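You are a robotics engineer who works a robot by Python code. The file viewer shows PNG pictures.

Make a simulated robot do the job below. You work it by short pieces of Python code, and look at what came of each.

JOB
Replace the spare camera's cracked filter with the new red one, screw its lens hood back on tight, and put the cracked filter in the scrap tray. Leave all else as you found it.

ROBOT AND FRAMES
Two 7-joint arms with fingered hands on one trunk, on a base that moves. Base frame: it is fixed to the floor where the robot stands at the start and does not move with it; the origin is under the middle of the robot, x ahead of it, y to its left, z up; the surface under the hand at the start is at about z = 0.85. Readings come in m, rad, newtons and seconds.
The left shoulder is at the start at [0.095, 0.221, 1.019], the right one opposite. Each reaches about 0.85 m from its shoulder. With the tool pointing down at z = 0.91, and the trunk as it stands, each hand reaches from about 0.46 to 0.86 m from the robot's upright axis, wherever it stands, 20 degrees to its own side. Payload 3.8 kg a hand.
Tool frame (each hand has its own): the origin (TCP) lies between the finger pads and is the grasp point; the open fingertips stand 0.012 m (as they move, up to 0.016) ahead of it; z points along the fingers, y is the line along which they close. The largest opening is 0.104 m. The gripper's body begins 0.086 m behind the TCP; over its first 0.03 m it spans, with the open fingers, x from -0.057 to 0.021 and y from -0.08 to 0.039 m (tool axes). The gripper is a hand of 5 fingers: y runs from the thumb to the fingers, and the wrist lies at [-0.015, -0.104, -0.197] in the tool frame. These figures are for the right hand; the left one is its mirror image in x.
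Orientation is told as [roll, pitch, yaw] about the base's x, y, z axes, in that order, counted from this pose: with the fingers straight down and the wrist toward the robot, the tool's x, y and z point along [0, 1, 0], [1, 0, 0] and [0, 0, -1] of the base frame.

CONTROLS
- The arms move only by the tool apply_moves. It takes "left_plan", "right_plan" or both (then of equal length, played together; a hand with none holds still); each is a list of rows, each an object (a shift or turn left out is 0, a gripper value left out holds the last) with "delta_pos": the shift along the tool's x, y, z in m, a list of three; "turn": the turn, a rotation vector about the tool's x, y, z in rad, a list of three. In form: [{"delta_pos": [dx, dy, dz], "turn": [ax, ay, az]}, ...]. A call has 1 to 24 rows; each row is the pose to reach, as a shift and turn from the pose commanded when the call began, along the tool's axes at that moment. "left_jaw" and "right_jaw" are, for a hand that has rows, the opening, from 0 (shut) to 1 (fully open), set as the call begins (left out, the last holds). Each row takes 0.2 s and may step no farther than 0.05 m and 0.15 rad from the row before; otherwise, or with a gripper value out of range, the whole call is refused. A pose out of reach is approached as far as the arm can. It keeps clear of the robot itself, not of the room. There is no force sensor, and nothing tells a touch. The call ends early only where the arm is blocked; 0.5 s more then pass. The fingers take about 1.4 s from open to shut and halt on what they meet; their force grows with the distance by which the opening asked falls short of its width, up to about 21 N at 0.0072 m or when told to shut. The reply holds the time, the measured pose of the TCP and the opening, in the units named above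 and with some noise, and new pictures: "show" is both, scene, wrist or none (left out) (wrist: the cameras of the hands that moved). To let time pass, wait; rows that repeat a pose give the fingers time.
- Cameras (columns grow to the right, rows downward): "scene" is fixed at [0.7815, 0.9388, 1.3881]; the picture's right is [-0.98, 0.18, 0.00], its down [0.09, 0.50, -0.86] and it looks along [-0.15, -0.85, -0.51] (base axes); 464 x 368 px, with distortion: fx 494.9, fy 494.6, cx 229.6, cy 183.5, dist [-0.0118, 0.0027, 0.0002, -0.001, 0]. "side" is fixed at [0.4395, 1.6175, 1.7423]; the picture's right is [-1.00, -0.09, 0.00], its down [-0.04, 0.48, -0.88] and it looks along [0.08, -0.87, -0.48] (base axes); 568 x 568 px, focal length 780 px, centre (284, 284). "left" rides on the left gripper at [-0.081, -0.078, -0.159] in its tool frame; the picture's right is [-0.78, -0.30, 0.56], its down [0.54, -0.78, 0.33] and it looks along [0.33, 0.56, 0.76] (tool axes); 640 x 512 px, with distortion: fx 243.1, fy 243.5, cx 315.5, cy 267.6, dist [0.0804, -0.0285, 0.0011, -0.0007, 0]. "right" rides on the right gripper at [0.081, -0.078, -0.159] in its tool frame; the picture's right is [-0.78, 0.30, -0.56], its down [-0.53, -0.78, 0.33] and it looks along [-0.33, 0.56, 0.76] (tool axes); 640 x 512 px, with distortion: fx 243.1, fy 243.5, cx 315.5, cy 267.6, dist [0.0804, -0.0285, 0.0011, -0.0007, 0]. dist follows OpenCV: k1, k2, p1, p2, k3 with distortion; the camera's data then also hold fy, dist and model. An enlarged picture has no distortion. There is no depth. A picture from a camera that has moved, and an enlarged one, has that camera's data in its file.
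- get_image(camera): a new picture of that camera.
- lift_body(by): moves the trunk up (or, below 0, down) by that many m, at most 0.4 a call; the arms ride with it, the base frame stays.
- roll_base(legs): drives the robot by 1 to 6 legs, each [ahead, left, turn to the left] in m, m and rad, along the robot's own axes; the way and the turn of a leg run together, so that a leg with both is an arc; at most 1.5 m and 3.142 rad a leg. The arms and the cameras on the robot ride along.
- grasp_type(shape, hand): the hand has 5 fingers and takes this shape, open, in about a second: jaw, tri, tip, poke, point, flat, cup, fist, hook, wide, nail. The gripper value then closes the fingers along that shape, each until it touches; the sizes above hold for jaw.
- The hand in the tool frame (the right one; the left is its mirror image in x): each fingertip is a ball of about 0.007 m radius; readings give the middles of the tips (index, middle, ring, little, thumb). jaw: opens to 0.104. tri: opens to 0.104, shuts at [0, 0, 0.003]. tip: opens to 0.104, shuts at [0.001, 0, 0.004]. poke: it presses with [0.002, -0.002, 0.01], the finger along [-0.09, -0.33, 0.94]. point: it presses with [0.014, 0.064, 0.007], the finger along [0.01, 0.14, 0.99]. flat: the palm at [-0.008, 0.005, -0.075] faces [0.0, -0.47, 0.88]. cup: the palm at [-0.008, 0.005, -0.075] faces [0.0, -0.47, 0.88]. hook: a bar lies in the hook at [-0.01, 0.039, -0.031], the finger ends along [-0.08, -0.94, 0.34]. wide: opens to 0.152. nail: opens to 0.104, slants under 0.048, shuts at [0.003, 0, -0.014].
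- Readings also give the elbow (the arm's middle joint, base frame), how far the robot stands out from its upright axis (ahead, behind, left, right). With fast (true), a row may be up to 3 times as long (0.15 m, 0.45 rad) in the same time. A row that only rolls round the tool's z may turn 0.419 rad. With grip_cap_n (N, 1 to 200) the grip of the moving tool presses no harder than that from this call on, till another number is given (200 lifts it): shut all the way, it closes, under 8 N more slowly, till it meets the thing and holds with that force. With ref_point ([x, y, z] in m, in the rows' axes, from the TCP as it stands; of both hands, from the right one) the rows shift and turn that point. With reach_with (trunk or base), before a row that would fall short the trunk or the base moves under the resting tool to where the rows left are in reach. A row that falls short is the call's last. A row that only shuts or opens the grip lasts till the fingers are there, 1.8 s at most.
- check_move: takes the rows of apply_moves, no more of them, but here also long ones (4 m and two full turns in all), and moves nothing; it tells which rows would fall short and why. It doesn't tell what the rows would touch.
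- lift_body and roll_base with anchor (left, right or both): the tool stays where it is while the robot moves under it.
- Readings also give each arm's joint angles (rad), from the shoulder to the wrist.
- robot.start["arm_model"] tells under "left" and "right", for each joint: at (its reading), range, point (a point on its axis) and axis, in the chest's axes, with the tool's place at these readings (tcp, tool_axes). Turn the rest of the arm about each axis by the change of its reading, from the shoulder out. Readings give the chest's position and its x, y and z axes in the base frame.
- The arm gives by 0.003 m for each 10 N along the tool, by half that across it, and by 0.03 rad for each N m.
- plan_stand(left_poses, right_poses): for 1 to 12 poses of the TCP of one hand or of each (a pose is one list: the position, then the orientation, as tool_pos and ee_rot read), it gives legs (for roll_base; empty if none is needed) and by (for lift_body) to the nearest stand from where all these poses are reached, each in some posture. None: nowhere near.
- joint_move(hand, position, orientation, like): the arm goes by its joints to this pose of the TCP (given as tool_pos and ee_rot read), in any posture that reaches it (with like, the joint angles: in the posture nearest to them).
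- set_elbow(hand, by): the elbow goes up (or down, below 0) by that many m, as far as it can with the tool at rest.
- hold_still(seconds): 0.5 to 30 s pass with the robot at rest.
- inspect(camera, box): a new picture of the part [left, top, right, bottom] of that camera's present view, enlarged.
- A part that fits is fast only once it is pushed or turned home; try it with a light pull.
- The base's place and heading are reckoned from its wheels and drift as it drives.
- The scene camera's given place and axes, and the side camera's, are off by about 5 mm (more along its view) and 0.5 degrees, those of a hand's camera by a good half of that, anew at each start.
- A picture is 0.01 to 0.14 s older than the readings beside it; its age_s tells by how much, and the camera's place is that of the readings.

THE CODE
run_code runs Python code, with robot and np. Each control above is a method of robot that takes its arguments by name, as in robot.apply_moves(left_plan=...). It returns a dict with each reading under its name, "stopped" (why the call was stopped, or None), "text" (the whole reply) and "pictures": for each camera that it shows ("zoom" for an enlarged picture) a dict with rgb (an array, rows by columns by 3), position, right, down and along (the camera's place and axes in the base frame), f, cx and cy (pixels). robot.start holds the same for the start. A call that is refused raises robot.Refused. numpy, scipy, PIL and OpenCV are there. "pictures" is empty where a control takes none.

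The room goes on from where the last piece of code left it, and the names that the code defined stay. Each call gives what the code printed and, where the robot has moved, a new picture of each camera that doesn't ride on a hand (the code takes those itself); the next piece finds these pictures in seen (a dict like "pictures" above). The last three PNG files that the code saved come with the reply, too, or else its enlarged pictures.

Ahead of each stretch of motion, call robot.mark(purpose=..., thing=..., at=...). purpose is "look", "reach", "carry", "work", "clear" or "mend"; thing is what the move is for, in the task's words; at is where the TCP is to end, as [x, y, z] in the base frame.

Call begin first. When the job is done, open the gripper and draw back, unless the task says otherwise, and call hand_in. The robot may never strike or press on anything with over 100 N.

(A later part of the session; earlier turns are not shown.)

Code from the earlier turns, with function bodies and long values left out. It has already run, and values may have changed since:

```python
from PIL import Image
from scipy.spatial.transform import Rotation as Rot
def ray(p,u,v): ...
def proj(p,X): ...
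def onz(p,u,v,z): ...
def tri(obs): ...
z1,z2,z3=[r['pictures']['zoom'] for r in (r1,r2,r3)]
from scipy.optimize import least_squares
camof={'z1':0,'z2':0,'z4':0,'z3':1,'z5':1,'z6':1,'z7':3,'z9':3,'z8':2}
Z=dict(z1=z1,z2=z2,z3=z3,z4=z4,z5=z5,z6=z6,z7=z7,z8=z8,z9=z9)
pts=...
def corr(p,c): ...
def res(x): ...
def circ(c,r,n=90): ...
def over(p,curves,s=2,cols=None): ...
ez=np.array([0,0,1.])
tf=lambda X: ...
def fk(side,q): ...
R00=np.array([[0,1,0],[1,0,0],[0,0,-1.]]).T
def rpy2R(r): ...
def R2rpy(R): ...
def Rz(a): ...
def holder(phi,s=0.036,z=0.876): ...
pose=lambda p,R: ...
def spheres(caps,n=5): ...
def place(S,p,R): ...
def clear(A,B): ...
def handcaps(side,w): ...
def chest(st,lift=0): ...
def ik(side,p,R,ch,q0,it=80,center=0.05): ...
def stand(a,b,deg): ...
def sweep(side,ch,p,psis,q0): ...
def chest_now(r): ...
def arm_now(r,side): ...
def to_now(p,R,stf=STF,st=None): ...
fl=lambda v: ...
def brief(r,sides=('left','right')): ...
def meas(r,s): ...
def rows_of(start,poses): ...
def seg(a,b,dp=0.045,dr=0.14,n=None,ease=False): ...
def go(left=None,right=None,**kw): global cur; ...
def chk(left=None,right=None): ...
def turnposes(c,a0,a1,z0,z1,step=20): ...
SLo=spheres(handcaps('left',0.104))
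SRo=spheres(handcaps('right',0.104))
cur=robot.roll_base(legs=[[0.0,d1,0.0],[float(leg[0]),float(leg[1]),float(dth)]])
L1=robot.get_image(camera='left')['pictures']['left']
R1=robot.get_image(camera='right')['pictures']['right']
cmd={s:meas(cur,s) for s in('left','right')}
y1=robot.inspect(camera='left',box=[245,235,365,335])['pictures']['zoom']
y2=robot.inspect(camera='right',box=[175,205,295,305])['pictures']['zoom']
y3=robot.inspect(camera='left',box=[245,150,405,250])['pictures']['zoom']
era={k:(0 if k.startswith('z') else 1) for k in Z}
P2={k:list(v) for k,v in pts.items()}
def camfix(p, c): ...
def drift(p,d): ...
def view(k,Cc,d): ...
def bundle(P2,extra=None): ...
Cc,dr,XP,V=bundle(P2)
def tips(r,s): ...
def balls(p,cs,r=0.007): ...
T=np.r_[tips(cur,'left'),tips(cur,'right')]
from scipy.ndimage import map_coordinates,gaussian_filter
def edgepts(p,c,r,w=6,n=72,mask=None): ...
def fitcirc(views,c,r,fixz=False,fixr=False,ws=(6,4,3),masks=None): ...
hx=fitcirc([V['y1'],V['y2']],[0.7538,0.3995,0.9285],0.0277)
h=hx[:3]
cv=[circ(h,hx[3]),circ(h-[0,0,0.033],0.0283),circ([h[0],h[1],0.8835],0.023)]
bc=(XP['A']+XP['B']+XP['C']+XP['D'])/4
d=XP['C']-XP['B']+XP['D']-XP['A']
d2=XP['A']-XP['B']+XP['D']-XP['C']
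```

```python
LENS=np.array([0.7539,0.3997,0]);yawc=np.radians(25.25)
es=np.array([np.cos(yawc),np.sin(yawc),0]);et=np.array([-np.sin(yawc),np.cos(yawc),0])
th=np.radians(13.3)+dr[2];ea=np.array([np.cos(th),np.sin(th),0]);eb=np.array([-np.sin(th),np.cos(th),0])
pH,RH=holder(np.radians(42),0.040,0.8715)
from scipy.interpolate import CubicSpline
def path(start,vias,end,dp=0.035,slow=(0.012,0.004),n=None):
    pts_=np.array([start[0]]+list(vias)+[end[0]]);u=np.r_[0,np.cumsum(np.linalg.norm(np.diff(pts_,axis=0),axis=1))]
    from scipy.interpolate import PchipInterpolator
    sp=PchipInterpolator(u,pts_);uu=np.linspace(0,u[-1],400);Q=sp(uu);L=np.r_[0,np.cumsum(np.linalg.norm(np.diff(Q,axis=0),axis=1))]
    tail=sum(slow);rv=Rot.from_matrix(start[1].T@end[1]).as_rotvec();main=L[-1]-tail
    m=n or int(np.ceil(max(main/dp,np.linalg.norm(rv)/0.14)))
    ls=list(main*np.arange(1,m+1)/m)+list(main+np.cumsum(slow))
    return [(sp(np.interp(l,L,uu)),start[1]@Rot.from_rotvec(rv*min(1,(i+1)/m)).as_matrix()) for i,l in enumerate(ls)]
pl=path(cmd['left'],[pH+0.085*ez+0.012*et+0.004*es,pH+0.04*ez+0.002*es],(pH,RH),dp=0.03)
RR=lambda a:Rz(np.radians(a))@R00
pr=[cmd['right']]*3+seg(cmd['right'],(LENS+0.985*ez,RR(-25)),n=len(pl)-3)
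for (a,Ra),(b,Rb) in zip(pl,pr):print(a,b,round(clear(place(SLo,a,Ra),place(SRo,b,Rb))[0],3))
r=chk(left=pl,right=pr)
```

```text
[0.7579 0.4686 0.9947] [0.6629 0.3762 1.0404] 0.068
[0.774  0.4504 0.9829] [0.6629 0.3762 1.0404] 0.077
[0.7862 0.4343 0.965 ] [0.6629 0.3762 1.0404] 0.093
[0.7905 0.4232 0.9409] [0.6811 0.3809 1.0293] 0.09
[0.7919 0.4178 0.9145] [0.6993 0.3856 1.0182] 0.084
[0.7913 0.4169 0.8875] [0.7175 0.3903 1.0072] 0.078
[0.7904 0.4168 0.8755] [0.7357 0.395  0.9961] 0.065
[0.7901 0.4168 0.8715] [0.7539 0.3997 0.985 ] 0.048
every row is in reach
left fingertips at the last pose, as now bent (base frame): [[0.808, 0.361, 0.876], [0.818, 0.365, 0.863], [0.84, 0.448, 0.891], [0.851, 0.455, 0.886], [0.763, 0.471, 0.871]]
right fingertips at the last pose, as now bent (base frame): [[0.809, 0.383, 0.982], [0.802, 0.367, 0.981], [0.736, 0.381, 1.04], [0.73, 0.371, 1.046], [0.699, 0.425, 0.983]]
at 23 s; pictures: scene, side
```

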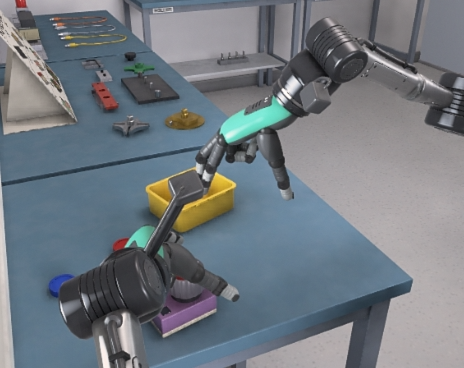

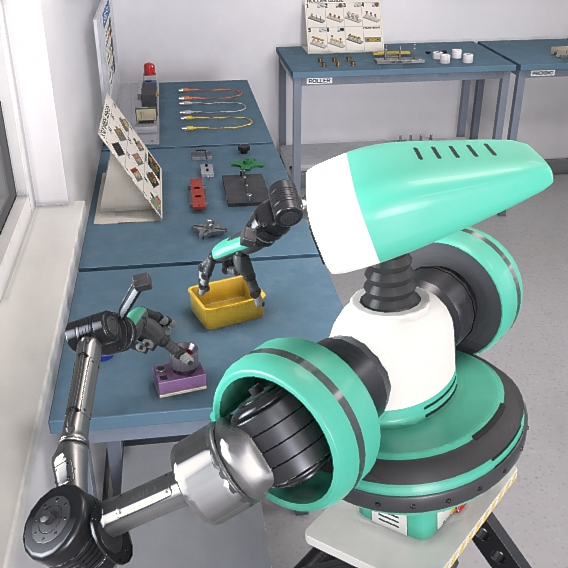

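```python
robot.mark(purpose='reach',thing='spare camera',at=fl(pH))
go(left=pl,right=pr,left_jaw=0.85,right_jaw=0.75)
brief(cur);print(cur['left_fingertips'],cur['right_fingertips'])
def look(cam,X,half=0.06,name=None):
    i={'scene':0,'side':1,'left':2,'right':3}[cam]
    full=robot.get_image(camera=cam)['pictures'][cam]
    fx=lambda p:(drift(camfix(p,Cc[i]),dr) if i<2 else camfix(p,Cc[i]))
    pf=fx(full);u,v=proj(pf,X)[0];d=(np.array(X)-pf['position'])@pf['along'];hp=half/d*pf['f']
    H,W=full['rgb'].shape[:2];hw=hp*W/H
    u=min(max(u,hw),W-hw);v=min(max(v,hp),H-hp)
    z=robot.inspect(camera=cam,box=[int(max(0,u-hw)),int(max(0,v-hp)),int(min(W,u+hw)),int(min(H,v+hp))])['pictures']['zoom']
    return fx(z)
a=look('left',LENS+0.89*ez,0.07);b=look('right',LENS+0.89*ez+0.015*es,0.07);c=look('scene',LENS+0.9*ez+0.03*es,0.09)
```

```text
left err mm [-2.  -0.1  0. ] rot [-0.     0.    -0.001] w 0.0891 q [0.939, 0.286, -0.867, 1.152, 1.564, -0.942, 0.051]
right err mm [-1.7  0.7 -0.7] rot [ 0.    -0.002  0.006] w 0.0774 q [1.136, 0.691, -0.942, 1.948, 0.754, -1.531, 0.85]
t 24.9 stopped None base [0.3587, 0.7711, -0.56] trunk [-0.255, 0.201]
left [0.7881, 0.4167, 0.8715] [-0.838, 0.0, -1.131] w 0.0891 q [0.939, 0.286, -0.867, 1.152, 1.564, -0.942, 0.051] elbow [0.7325, 0.869, 0.9981]
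right [0.7522, 0.4004, 0.9843] [0.001, -0.002, -0.43] w 0.0774 q [1.136, 0.691, -0.942, 1.948, 0.754, -1.531, 0.85] elbow [0.3679, 0.3061, 1.0677]
[[-0.0089, 0.0521, 0.0041], [0.0089, 0.0523, 0.004], [0.025, -0.0074, -0.0548], [0.0362, -0.0086, -0.0619], [0.0002, -0.0521, 0.0027]] [[0.0087, 0.0456, 0.0048], [-0.009, 0.0451, 0.0039], [-0.0249, -0.0074, -0.0552], [-0.0359, -0.0083, -0.0616], [0.0002, -0.047, 0.0032]]
at 25 s; pictures: scene, side, 062_zoom.png, 064_zoom.png, 066_zoom.png
```

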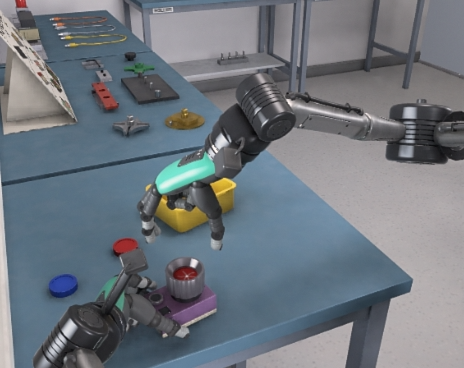

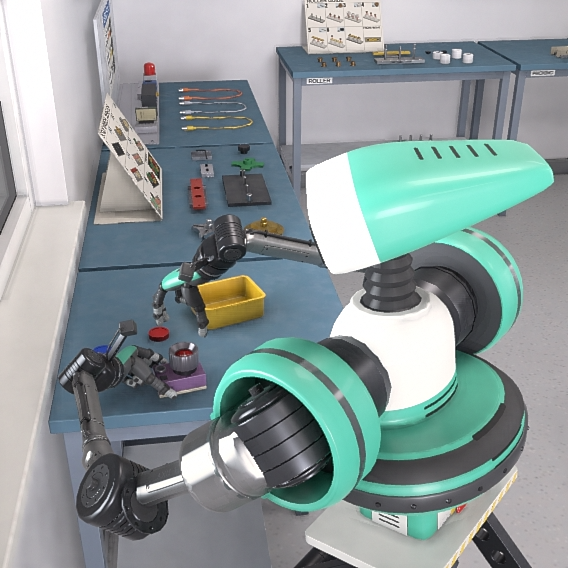

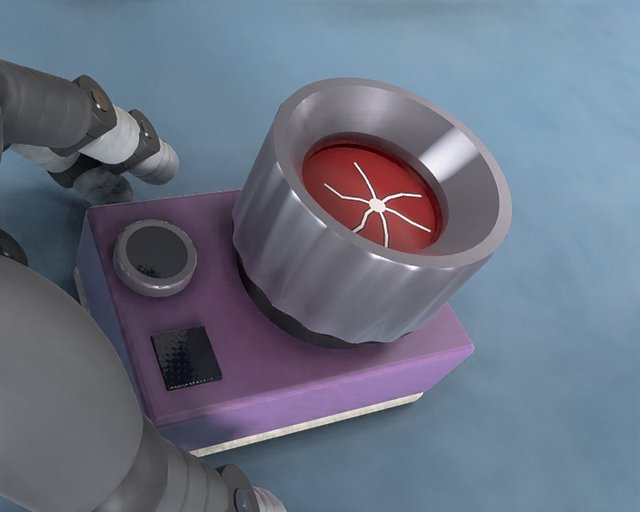

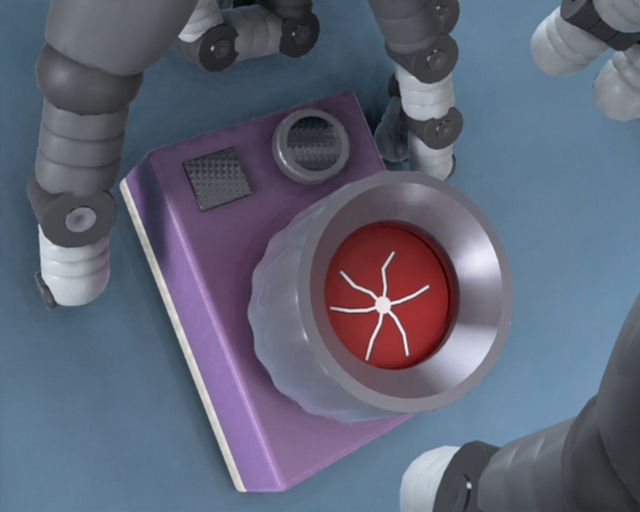

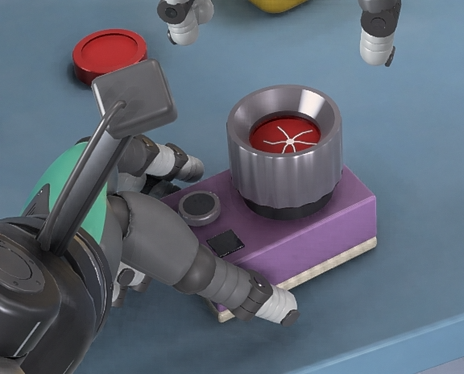

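```python
print('before');hx0=fitcirc([a,b],hx[:3],hx[3]);fitcirc([a],hx[:3],hx[3],fixz=True);fitcirc([b],hx[:3],hx[3],fixz=True)
cmd={s:meas(cur,s) for s in('left','right')}
pt=cmd['left'][0]-et*((cmd['left'][0]-np.r_[hx0[:2],0])@et);print(pt-cmd['left'][0])
robot.mark(purpose='work',thing='spare camera',at=fl(pt))
go(left=[(pt,cmd['left'][1])]*4,left_jaw=0.0)
print(cur['left_fingertips'])
a=look('left',LENS+0.89*ez,0.07);b=look('right',LENS+0.89*ez+0.015*es,0.07)
hx1=fitcirc([a,b],hx[:3],hx[3],ws=(10,6,4,3))
```

```text
before
circle [0.7544 0.4    0.9302 0.0282] n 94 med mm 0.09
circle [0.7535 0.3984 0.9287 0.0286] n 70 med mm 0.06
circle [0.7545 0.4001 0.9287 0.0276] n 35 med mm 0.21
[ 0.0003 -0.0007  0.    ]
left err mm [0.2 0.4 0.5] rot [0.002 0.001 0.   ] w 0.0538 q [0.941, 0.286, -0.867, 1.152, 1.564, -0.942, 0.054]
[[-0.0089, 0.0356, 0.0046], [0.0088, 0.0344, 0.0036], [0.0254, -0.0061, -0.0639], [0.0361, -0.0069, -0.0692], [0.0004, -0.0362, 0.0028]]
circle [0.7545 0.3995 0.9278 0.0272] n 84 med mm 0.22
at 27 s; pictures: scene, side, 070_zoom.png, 072_zoom.png
```

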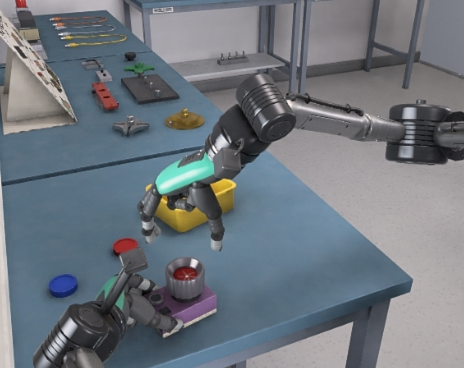

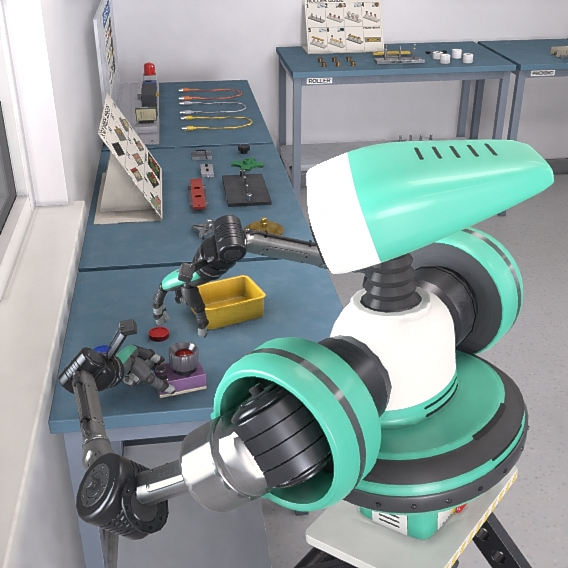

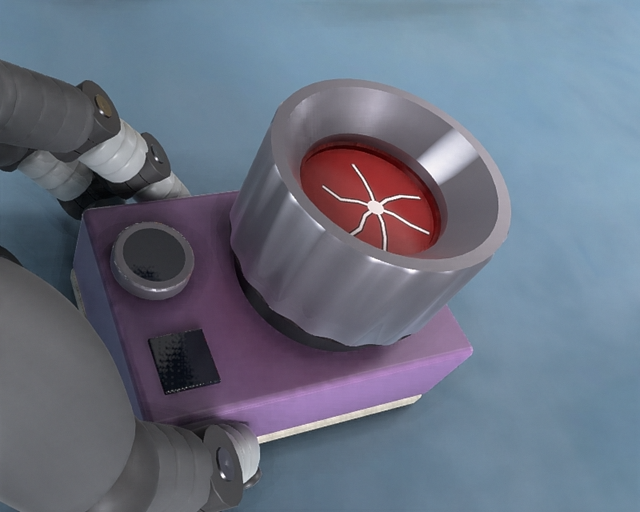

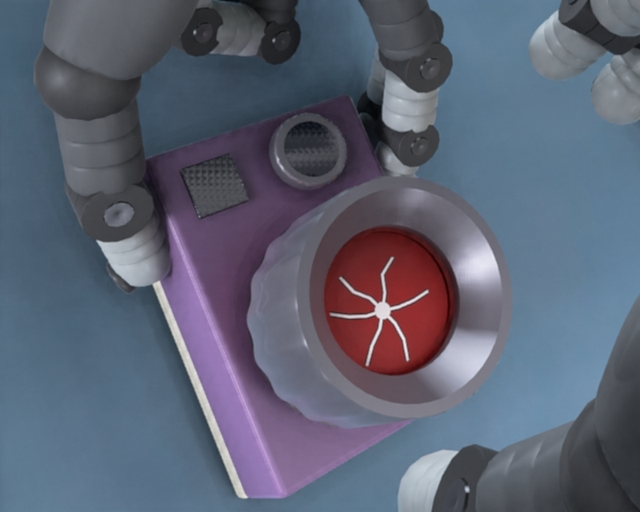

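```python
mb=lambda q,t:(q[0]>430 or q[1]<200) and q[1]<400
xa=fitcirc([a],hx[:3],0.0281,fixz=True,fixr=True,ws=(10,6,4,3));xb=fitcirc([b],[0.7532,0.400,0.9287],0.0281,fixz=True,fixr=True,ws=(6,4,3))
xab=fitcirc([a,b],[0.7532,0.400,0.9295],0.0281,ws=(5,4,3))
h=xab[:3];cv=[circ(h,xab[3]),circ(h-[0,0,0.033],0.0283),circ([h[0],h[1],0.8835],0.023)]
Image.fromarray(over(a,cv)).save('oa.png');Image.fromarray(over(b,cv)).save('ob.png')
print(tri([(a,375.5,207.5),(b,383,311)]))
```

```text
circle [0.7539 0.3989 0.9287 0.0281] n 61 med mm 0.37
circle [0.7537 0.3999 0.9287 0.0281] n 27 med mm 0.27
circle [0.7536 0.3982 0.9281 0.0286] n 134 med mm 0.11
(array([0.7509, 0.3988, 0.9138]), [0.0003, 0.0003])
at 27 s; pictures: oa.png, ob.png
```

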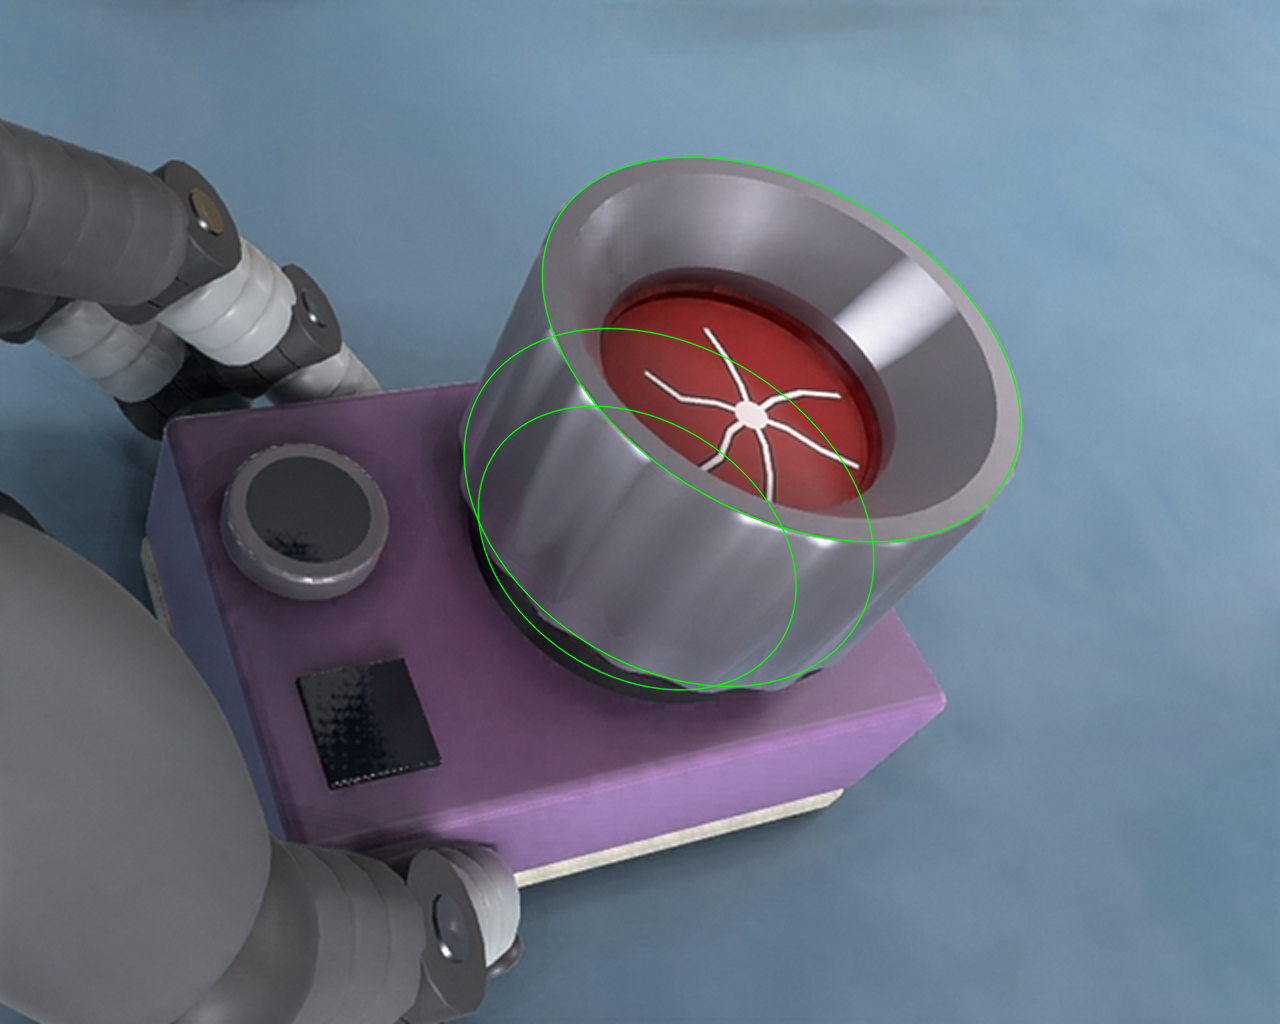

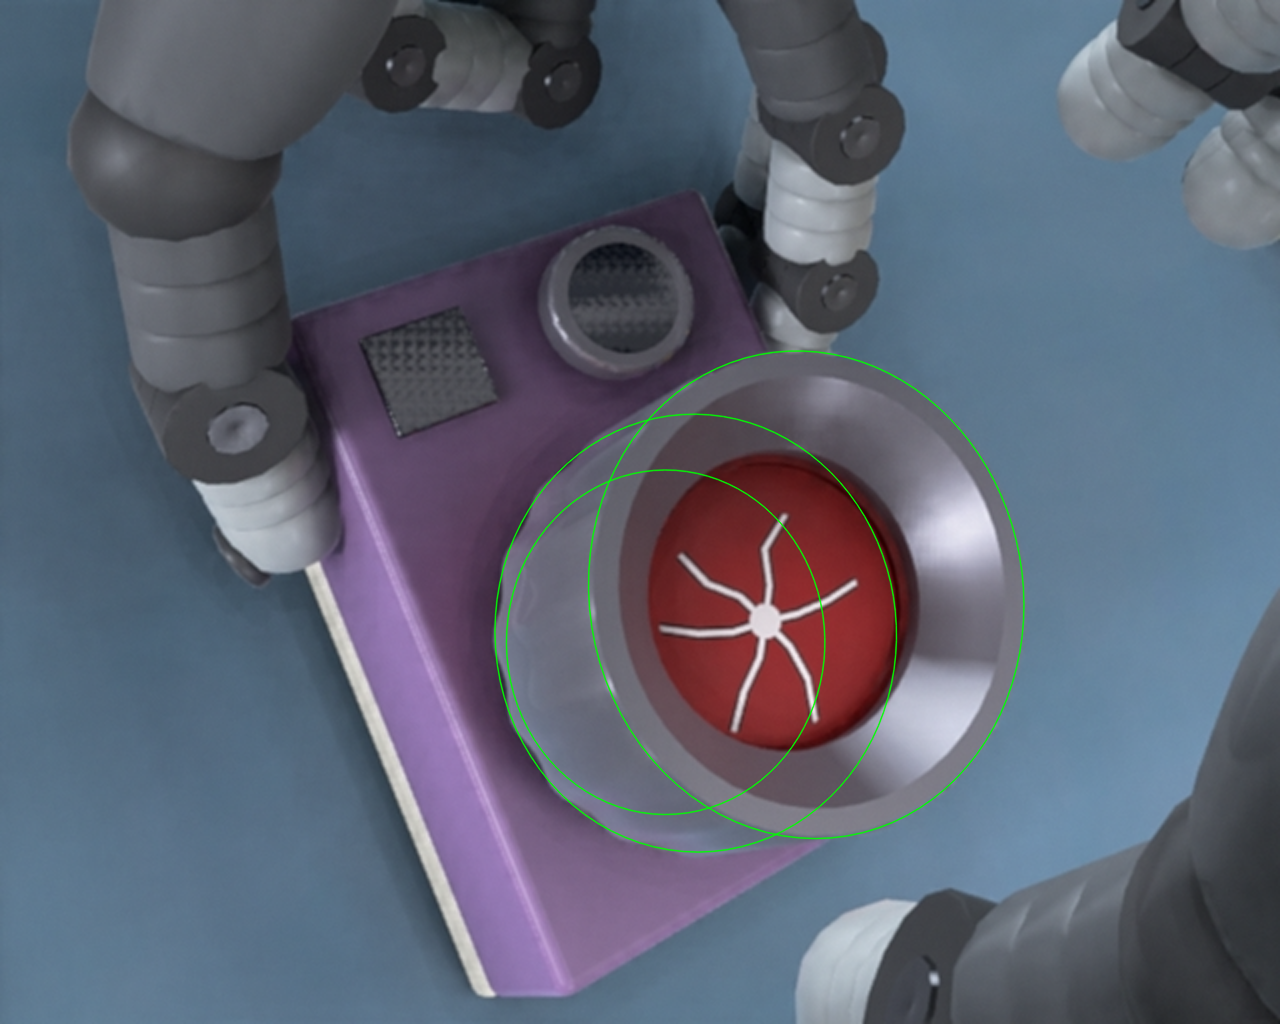

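```python
LENS=np.array([0.7535,0.3985,0]);ZG=0.9135
a_tight=a
pg=(LENS+ZG*ez,RR(-25))
pr=path(cmd['right'],[LENS+0.95*ez],pg,dp=0.03)
r=chk(right=pr+turnposes(LENS,-25,155,ZG,ZG+0.002))
robot.mark(purpose='reach',thing='lens hood',at=fl(pg[0]))
go(right=pr)
go(right=[pg],right_jaw=0.0)
print(cur['t'],cur['right_fingertips'],cur['left_tool_pos'])
a=look('left',LENS+0.9*ez,0.07);b=look('right',LENS+0.9*ez,0.07);c=look('scene',LENS+0.9*ez+0.02*es,0.08)
```

```text
every row is in reach
right fingertips at the last pose, as now bent (base frame): [[0.709, 0.41, 0.912], [0.716, 0.426, 0.912], [0.771, 0.418, 0.971], [0.777, 0.428, 0.978], [0.796, 0.378, 0.913]]
right err mm [ 0.1 -0.4  0.4] rot [ 0.003 -0.001 -0.003] w 0.0774 q [1.012, 0.703, -1.0, 1.916, 0.634, -1.395, 0.874]
right err mm [-0.3 -0.4  0.3] rot [ 0.003 -0.001 -0.003] w 0.0487 q [1.012, 0.705, -1.0, 1.916, 0.634, -1.395, 0.874]
30.2 [[0.0091, 0.0313, 0.0044], [-0.0095, 0.0309, 0.0043], [-0.0244, -0.0068, -0.0585], [-0.0363, -0.0072, -0.0652], [-0.0001, -0.0339, 0.0025]] [0.7884, 0.4164, 0.872]
at 30 s; pictures: scene, side, 078_zoom.png, 080_zoom.png, 082_zoom.png
```

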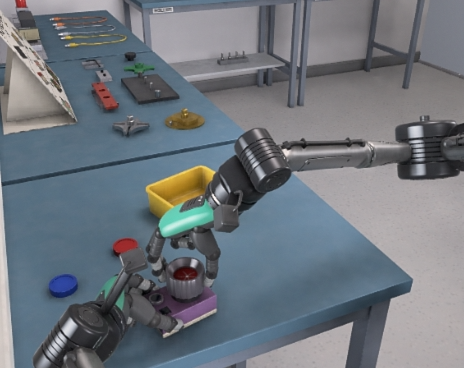

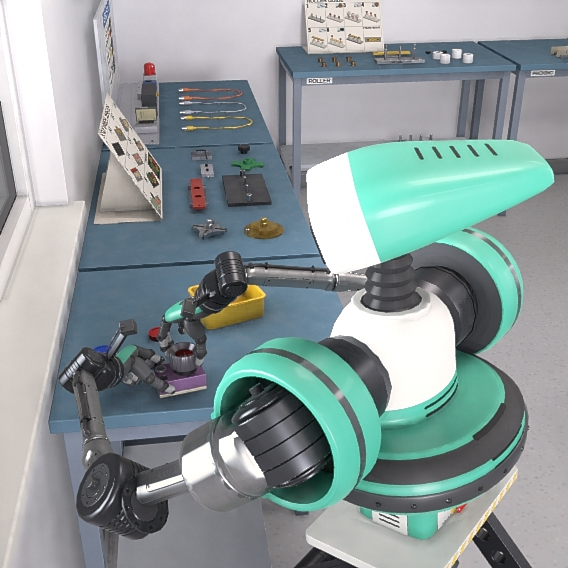

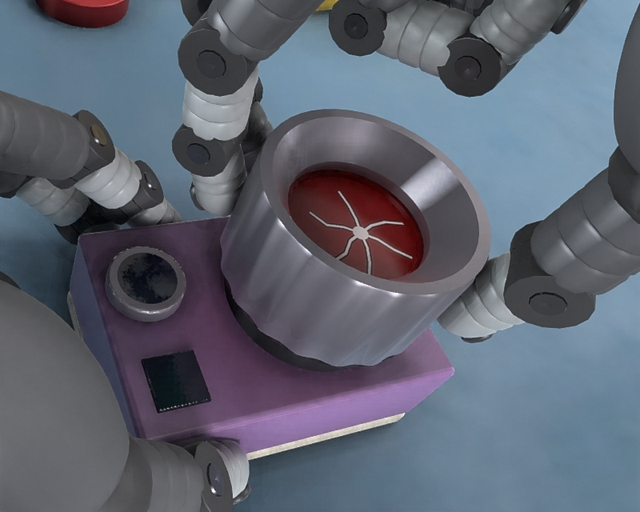

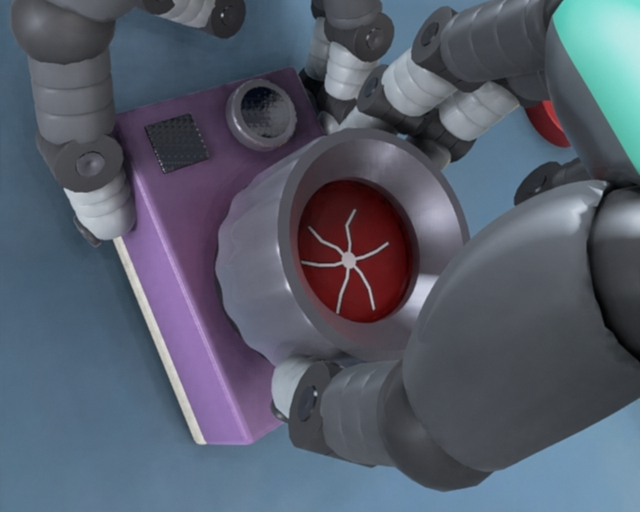

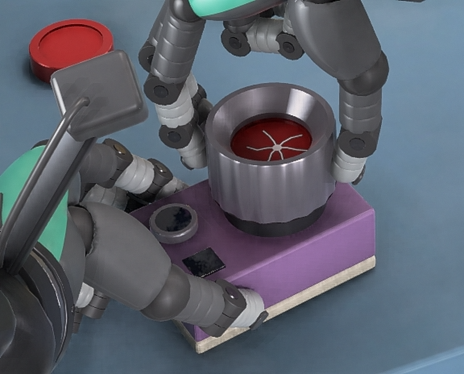

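```python
b_grip=b;a_grip=a
robot.mark(purpose='work',thing='lens hood',at=fl(LENS+ZG*ez))
go(right=turnposes(LENS,-25,10,ZG,ZG+0.0003,step=6))
print(cur['t'],cur['right_fingertips'],cur['left_tool_pos'],cur['left_ee_rot'],cur['left_fingertips'])
a=look('left',LENS+0.9*ez,0.07);b=look('right',LENS+0.9*ez,0.07);c=look('scene',LENS+0.9*ez+0.02*es,0.08)
```

```text
right err mm [2.  0.4 0. ] rot [ 0.    -0.002 -0.007] w 0.0452 q [1.047, 0.787, -0.988, 1.805, 1.089, -1.119, 0.133]
31.8 [[0.0101, 0.0317, 0.0045], [-0.0095, 0.0309, 0.0043], [-0.0249, -0.0053, -0.0657], [-0.037, -0.006, -0.0714], [-0.0018, -0.0343, 0.0032]] [0.7882, 0.4166, 0.872] [-0.838, 0.0, -1.129] [[-0.0088, 0.0337, 0.0038], [0.0094, 0.0341, 0.0044], [0.0251, -0.0048, -0.0642], [0.0377, -0.0049, -0.0701], [-0.001, -0.037, 0.0032]]
at 32 s; pictures: scene, side, 086_zoom.png, 088_zoom.png, 090_zoom.png
```

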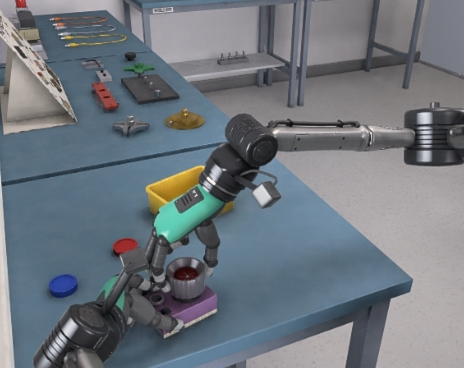

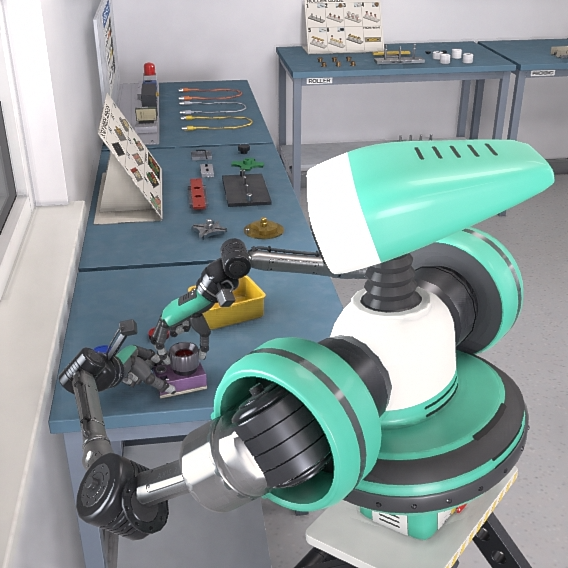

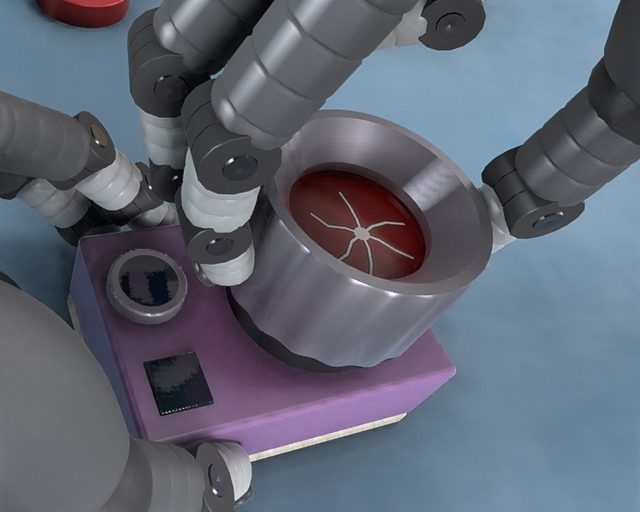

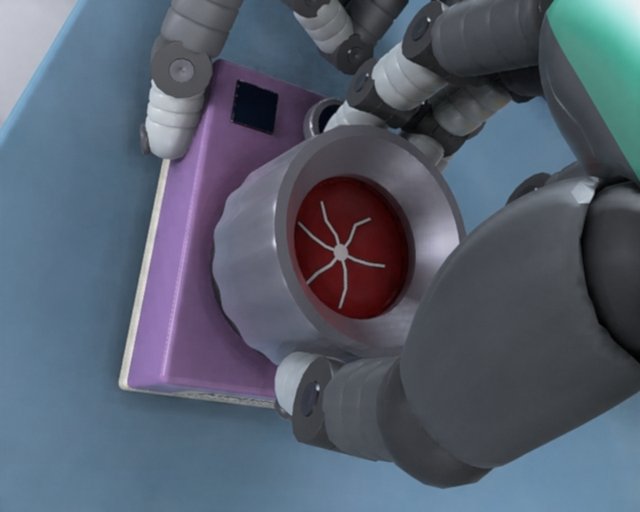

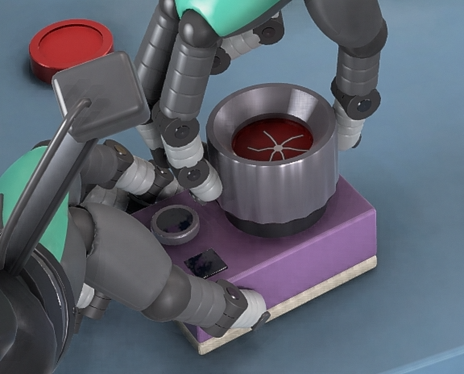

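```python
go(right=turnposes(LENS,10,155,ZG+0.0003,ZG+0.002,step=8.2))
print(cur['t'],cur['right_fingertips'],cur['left_tool_pos'],cur['left_ee_rot'],cur['left_fingertips'])
a=look('left',LENS+0.9*ez,0.07);b=look('right',LENS+0.9*ez,0.07);c=look('scene',LENS+0.9*ez+0.02*es,0.08)
```

```text
right err mm [0.6 0.2 1. ] rot [ 0.004  0.005 -0.008] w 0.0456 q [1.625, 0.023, -1.782, 0.499, 1.97, -2.03, -2.749]
36.0 [[0.0095, 0.0306, 0.0035], [-0.0095, 0.0309, 0.0043], [-0.0253, -0.0038, -0.0667], [-0.037, -0.006, -0.0714], [-0.0001, -0.0342, 0.004]] [0.7895, 0.4146, 0.8715] [-0.837, -0.001, -1.125] [[-0.0087, 0.0349, 0.0036], [0.0087, 0.0352, 0.004], [0.0251, -0.0048, -0.0642], [0.0377, -0.0049, -0.0701], [-0.0005, -0.0361, 0.0036]]
at 36 s; pictures: scene, side, 094_zoom.png, 096_zoom.png, 098_zoom.png
```

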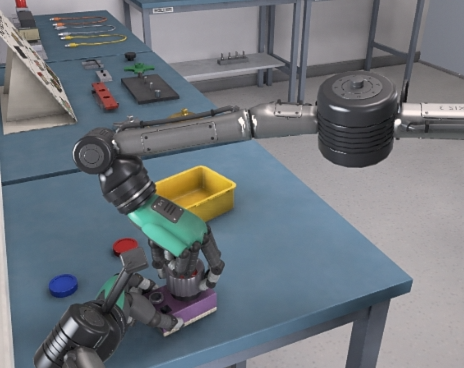

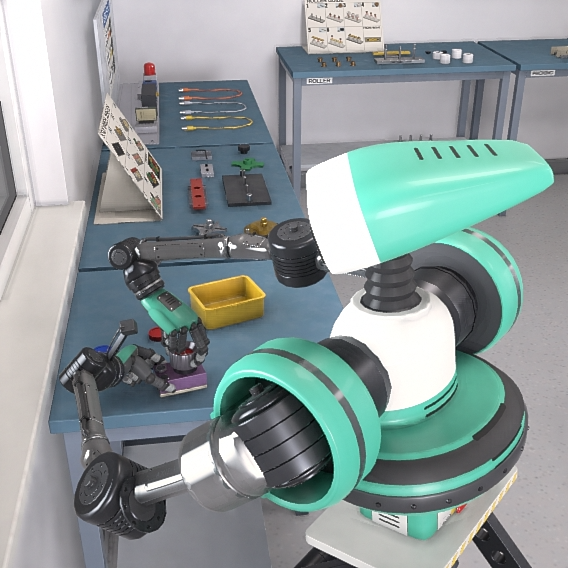

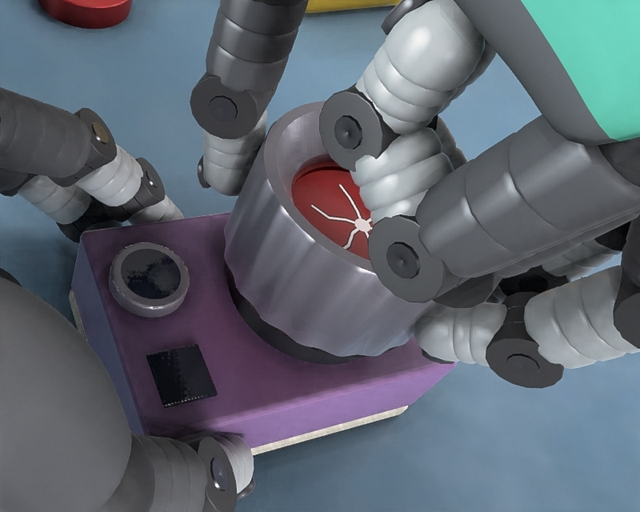

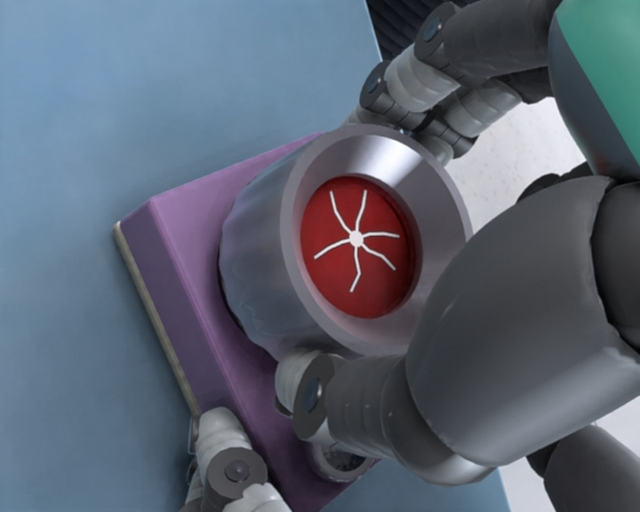

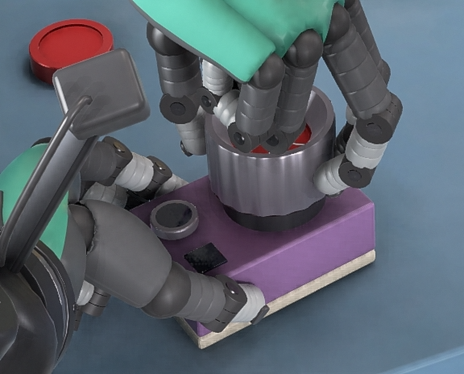

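```python
robot.mark(purpose='work',thing='lens hood',at=fl(LENS+(ZG+0.002)*ez))
z=ZG+0.002
go(right=[cmd['right']]*2+turnposes(LENS,155,-30,z,z,step=17),right_jaw=0.72)
print(cur['t'],cur['left_tool_pos'],cur['left_ee_rot'])
a=look('left',LENS+0.9*ez,0.07);b=look('right',LENS+0.9*ez,0.07);c=look('scene',LENS+0.9*ez+0.02*es,0.08)
x=fitcirc([a,b,c],[0.7536,0.3984,0.9305],0.0286,fixr=True,ws=(6,4,3))
h=x[:3];cv=[circ(h,x[3]),circ(h-[0,0,0.033],0.0286),circ([h[0],h[1],0.8825],0.0235)]
for n,p in(('oa',a),('ob',b),('oc',c)):Image.fromarray(over(p,cv)).save(n+'.png')
```

```text
right err mm [-0.7 -0.5  0.3] rot [-0.    -0.004 -0.01 ] w 0.0742 q [1.89, 0.728, -2.004, 1.918, 0.941, -1.042, 1.417]
40.1 [0.789, 0.4158, 0.8719] [-0.837, 0.0, -1.13]
circle [0.7526 0.3987 0.9291 0.0286] n 157 med mm 0.21
at 40 s; pictures: scene, side, oa.png, ob.png, oc.png
```

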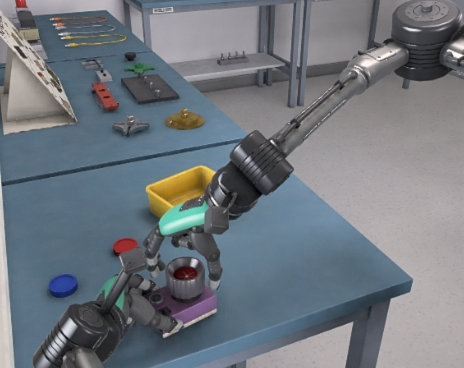

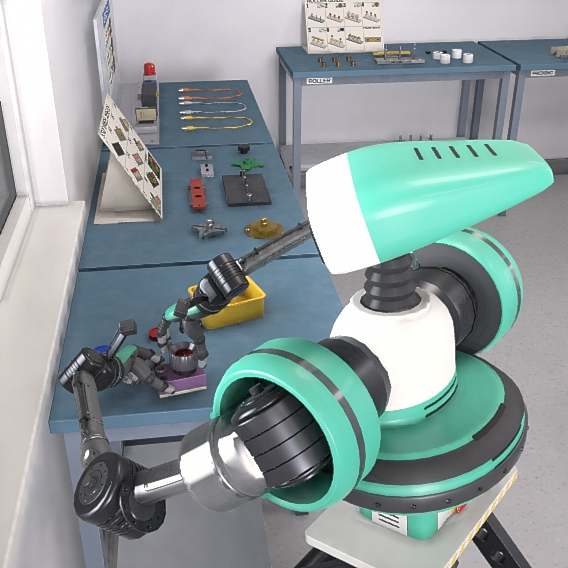

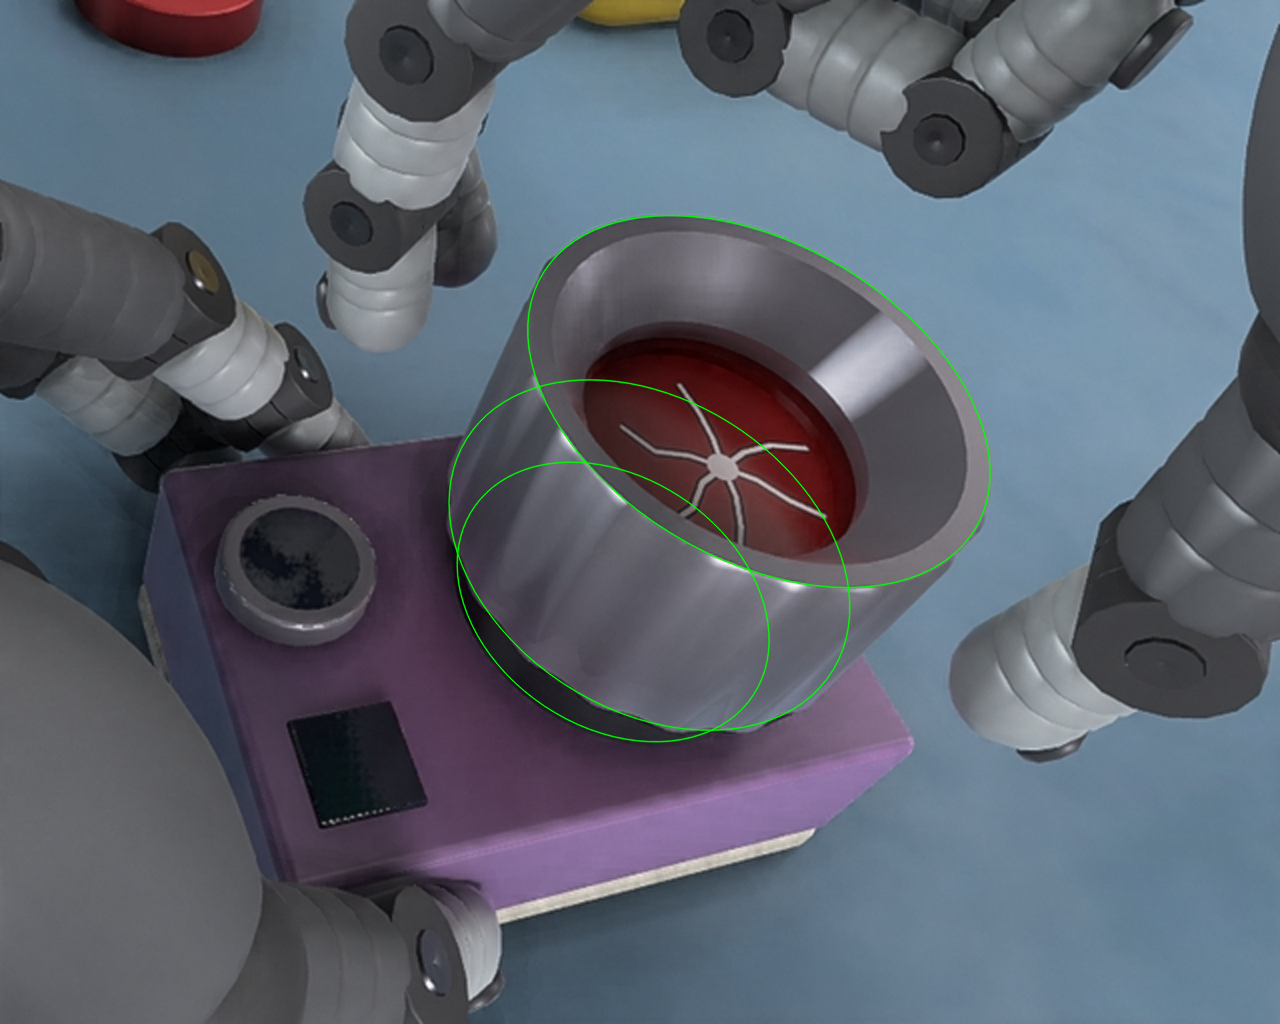

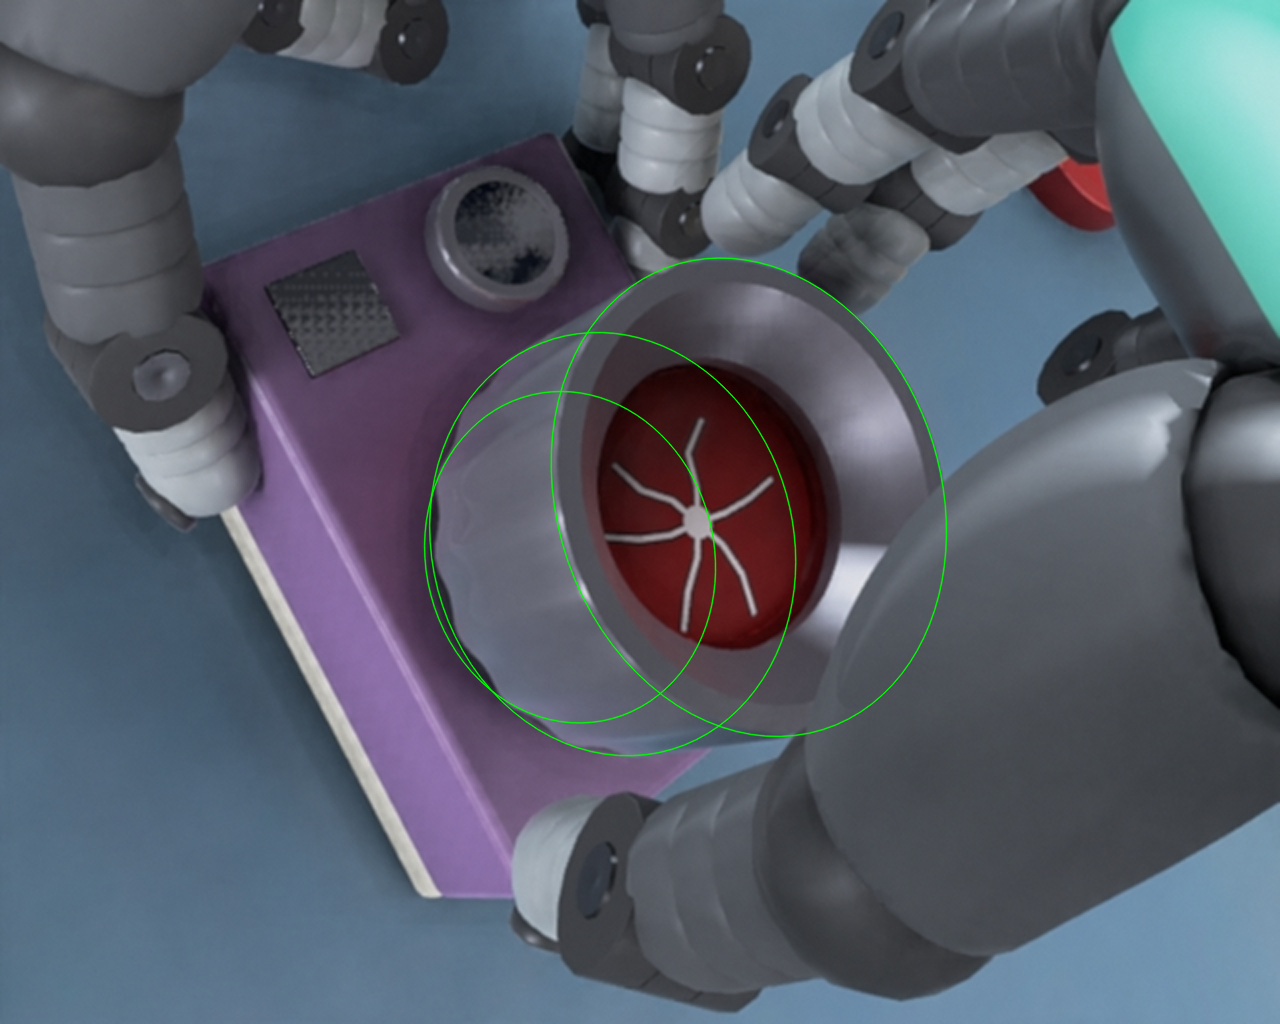

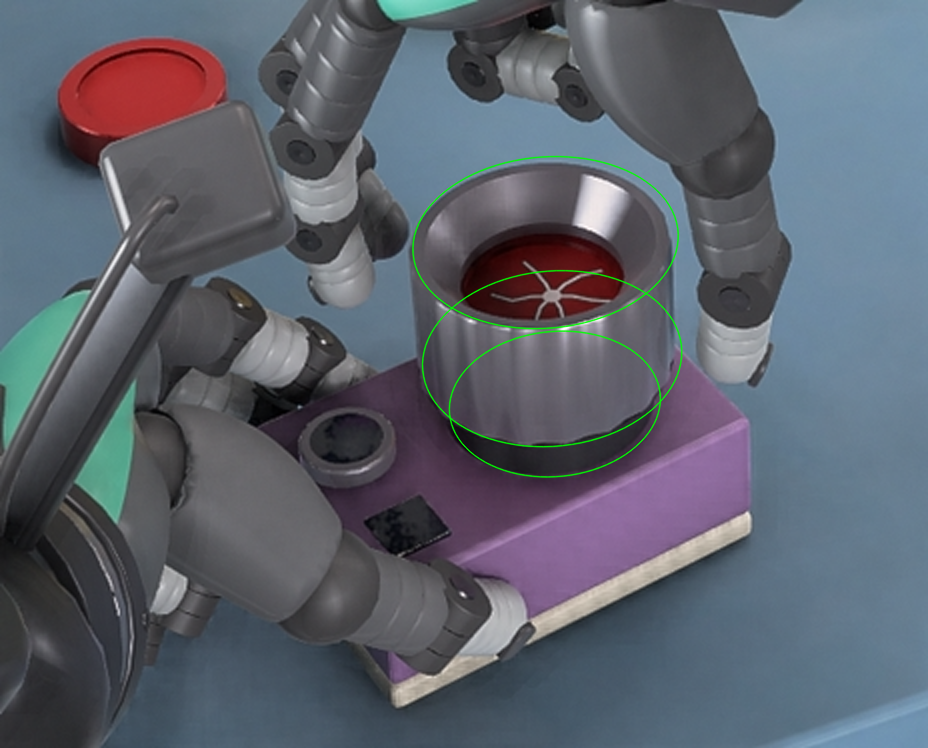

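```python
def band(p,cx=None):
    # height of the visible dark barrel under the hood, in mm, from a fixed camera
    c=LENS.copy();d=p['position']-c;d[2]=0;d/=np.linalg.norm(d);n=np.array([-d[1],d[0],0]);zs=np.arange(0.874,0.915,0.0001);out=[]
    g=p['rgb'].astype(float).sum(2)/3
    for an in np.linspace(-0.45,0.45,19):
        P=c+0.0235*(d*np.cos(an)+n*np.sin(an))+zs[:,None]*ez;q=proj(p,P);v=map_coordinates(g,[q[:,1],q[:,0]],order=1)
        gr=np.gradient(gaussian_filter(v,3));i0=np.argmin(np.where((zs>0.878)&(zs<0.8885),gr,9e9));i1=np.argmax(np.where(zs>zs[i0]+0.003,gr,-9e9)*(zs<0.905))
        out.append((zs[i0],zs[i1]))
    o=np.array(out);return round(np.median(o[:,0]),4),round(np.median(o[:,1]-o[:,0])*1000,2)
print('tight scene',band(drift(camfix(z1,Cc[0]),dr)),'side',band(drift(camfix(z3,Cc[1]),dr)))
d_=look('side',LENS+0.9*ez,0.08)
print('now scene',band(c),'side',band(d_))
LENS=np.array([0.7532,0.3983,0]);z=ZG+0.0013
go(right=[(LENS+z*ez,RR(-30))],right_jaw=0.0)
go(right=turnposes(LENS,-30,150,z,z+0.002,step=8.2))
print(cur['t'],cur['right_fingertips'],cur['left_tool_pos'],cur['left_ee_rot'])
a=look('left',LENS+0.9*ez,0.07);d_=look('side',LENS+0.9*ez,0.08);c=look('scene',LENS+0.9*ez+0.02*es,0.08)
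print('now scene',band(c),'side',band(d_))
```

```text
tight scene (np.float64(0.8835), np.float64(8.1)) side (np.float64(0.8792), np.float64(13.8))
now scene (np.float64(0.883), np.float64(8.8)) side (np.float64(0.8788), np.float64(14.6))
right err mm [ 0.4 -0.5 -0.3] rot [-0.002 -0.001 -0.009] w 0.0496 q [1.887, 0.726, -2.004, 1.916, 0.942, -1.044, 1.414]
right err mm [1.1 1.4 0.6] rot [ 0.006  0.005 -0.005] w 0.0454 q [1.614, 0.037, -1.745, 0.494, 1.981, -2.023, -2.672]
46.4 [[0.0085, 0.0305, 0.0042], [-0.0088, 0.0303, 0.0041], [-0.0251, -0.0046, -0.0646], [-0.0362, -0.0051, -0.0708], [-0.0003, -0.0341, 0.0035]] [0.7893, 0.4135, 0.8719] [-0.837, -0.001, -1.126]
now scene (np.float64(0.8831), np.float64(13.6)) side (np.float64(0.8809), np.float64(16.1))
at 46 s; pictures: scene, side, 113_zoom.png, 115_zoom.png, 117_zoom.png
```

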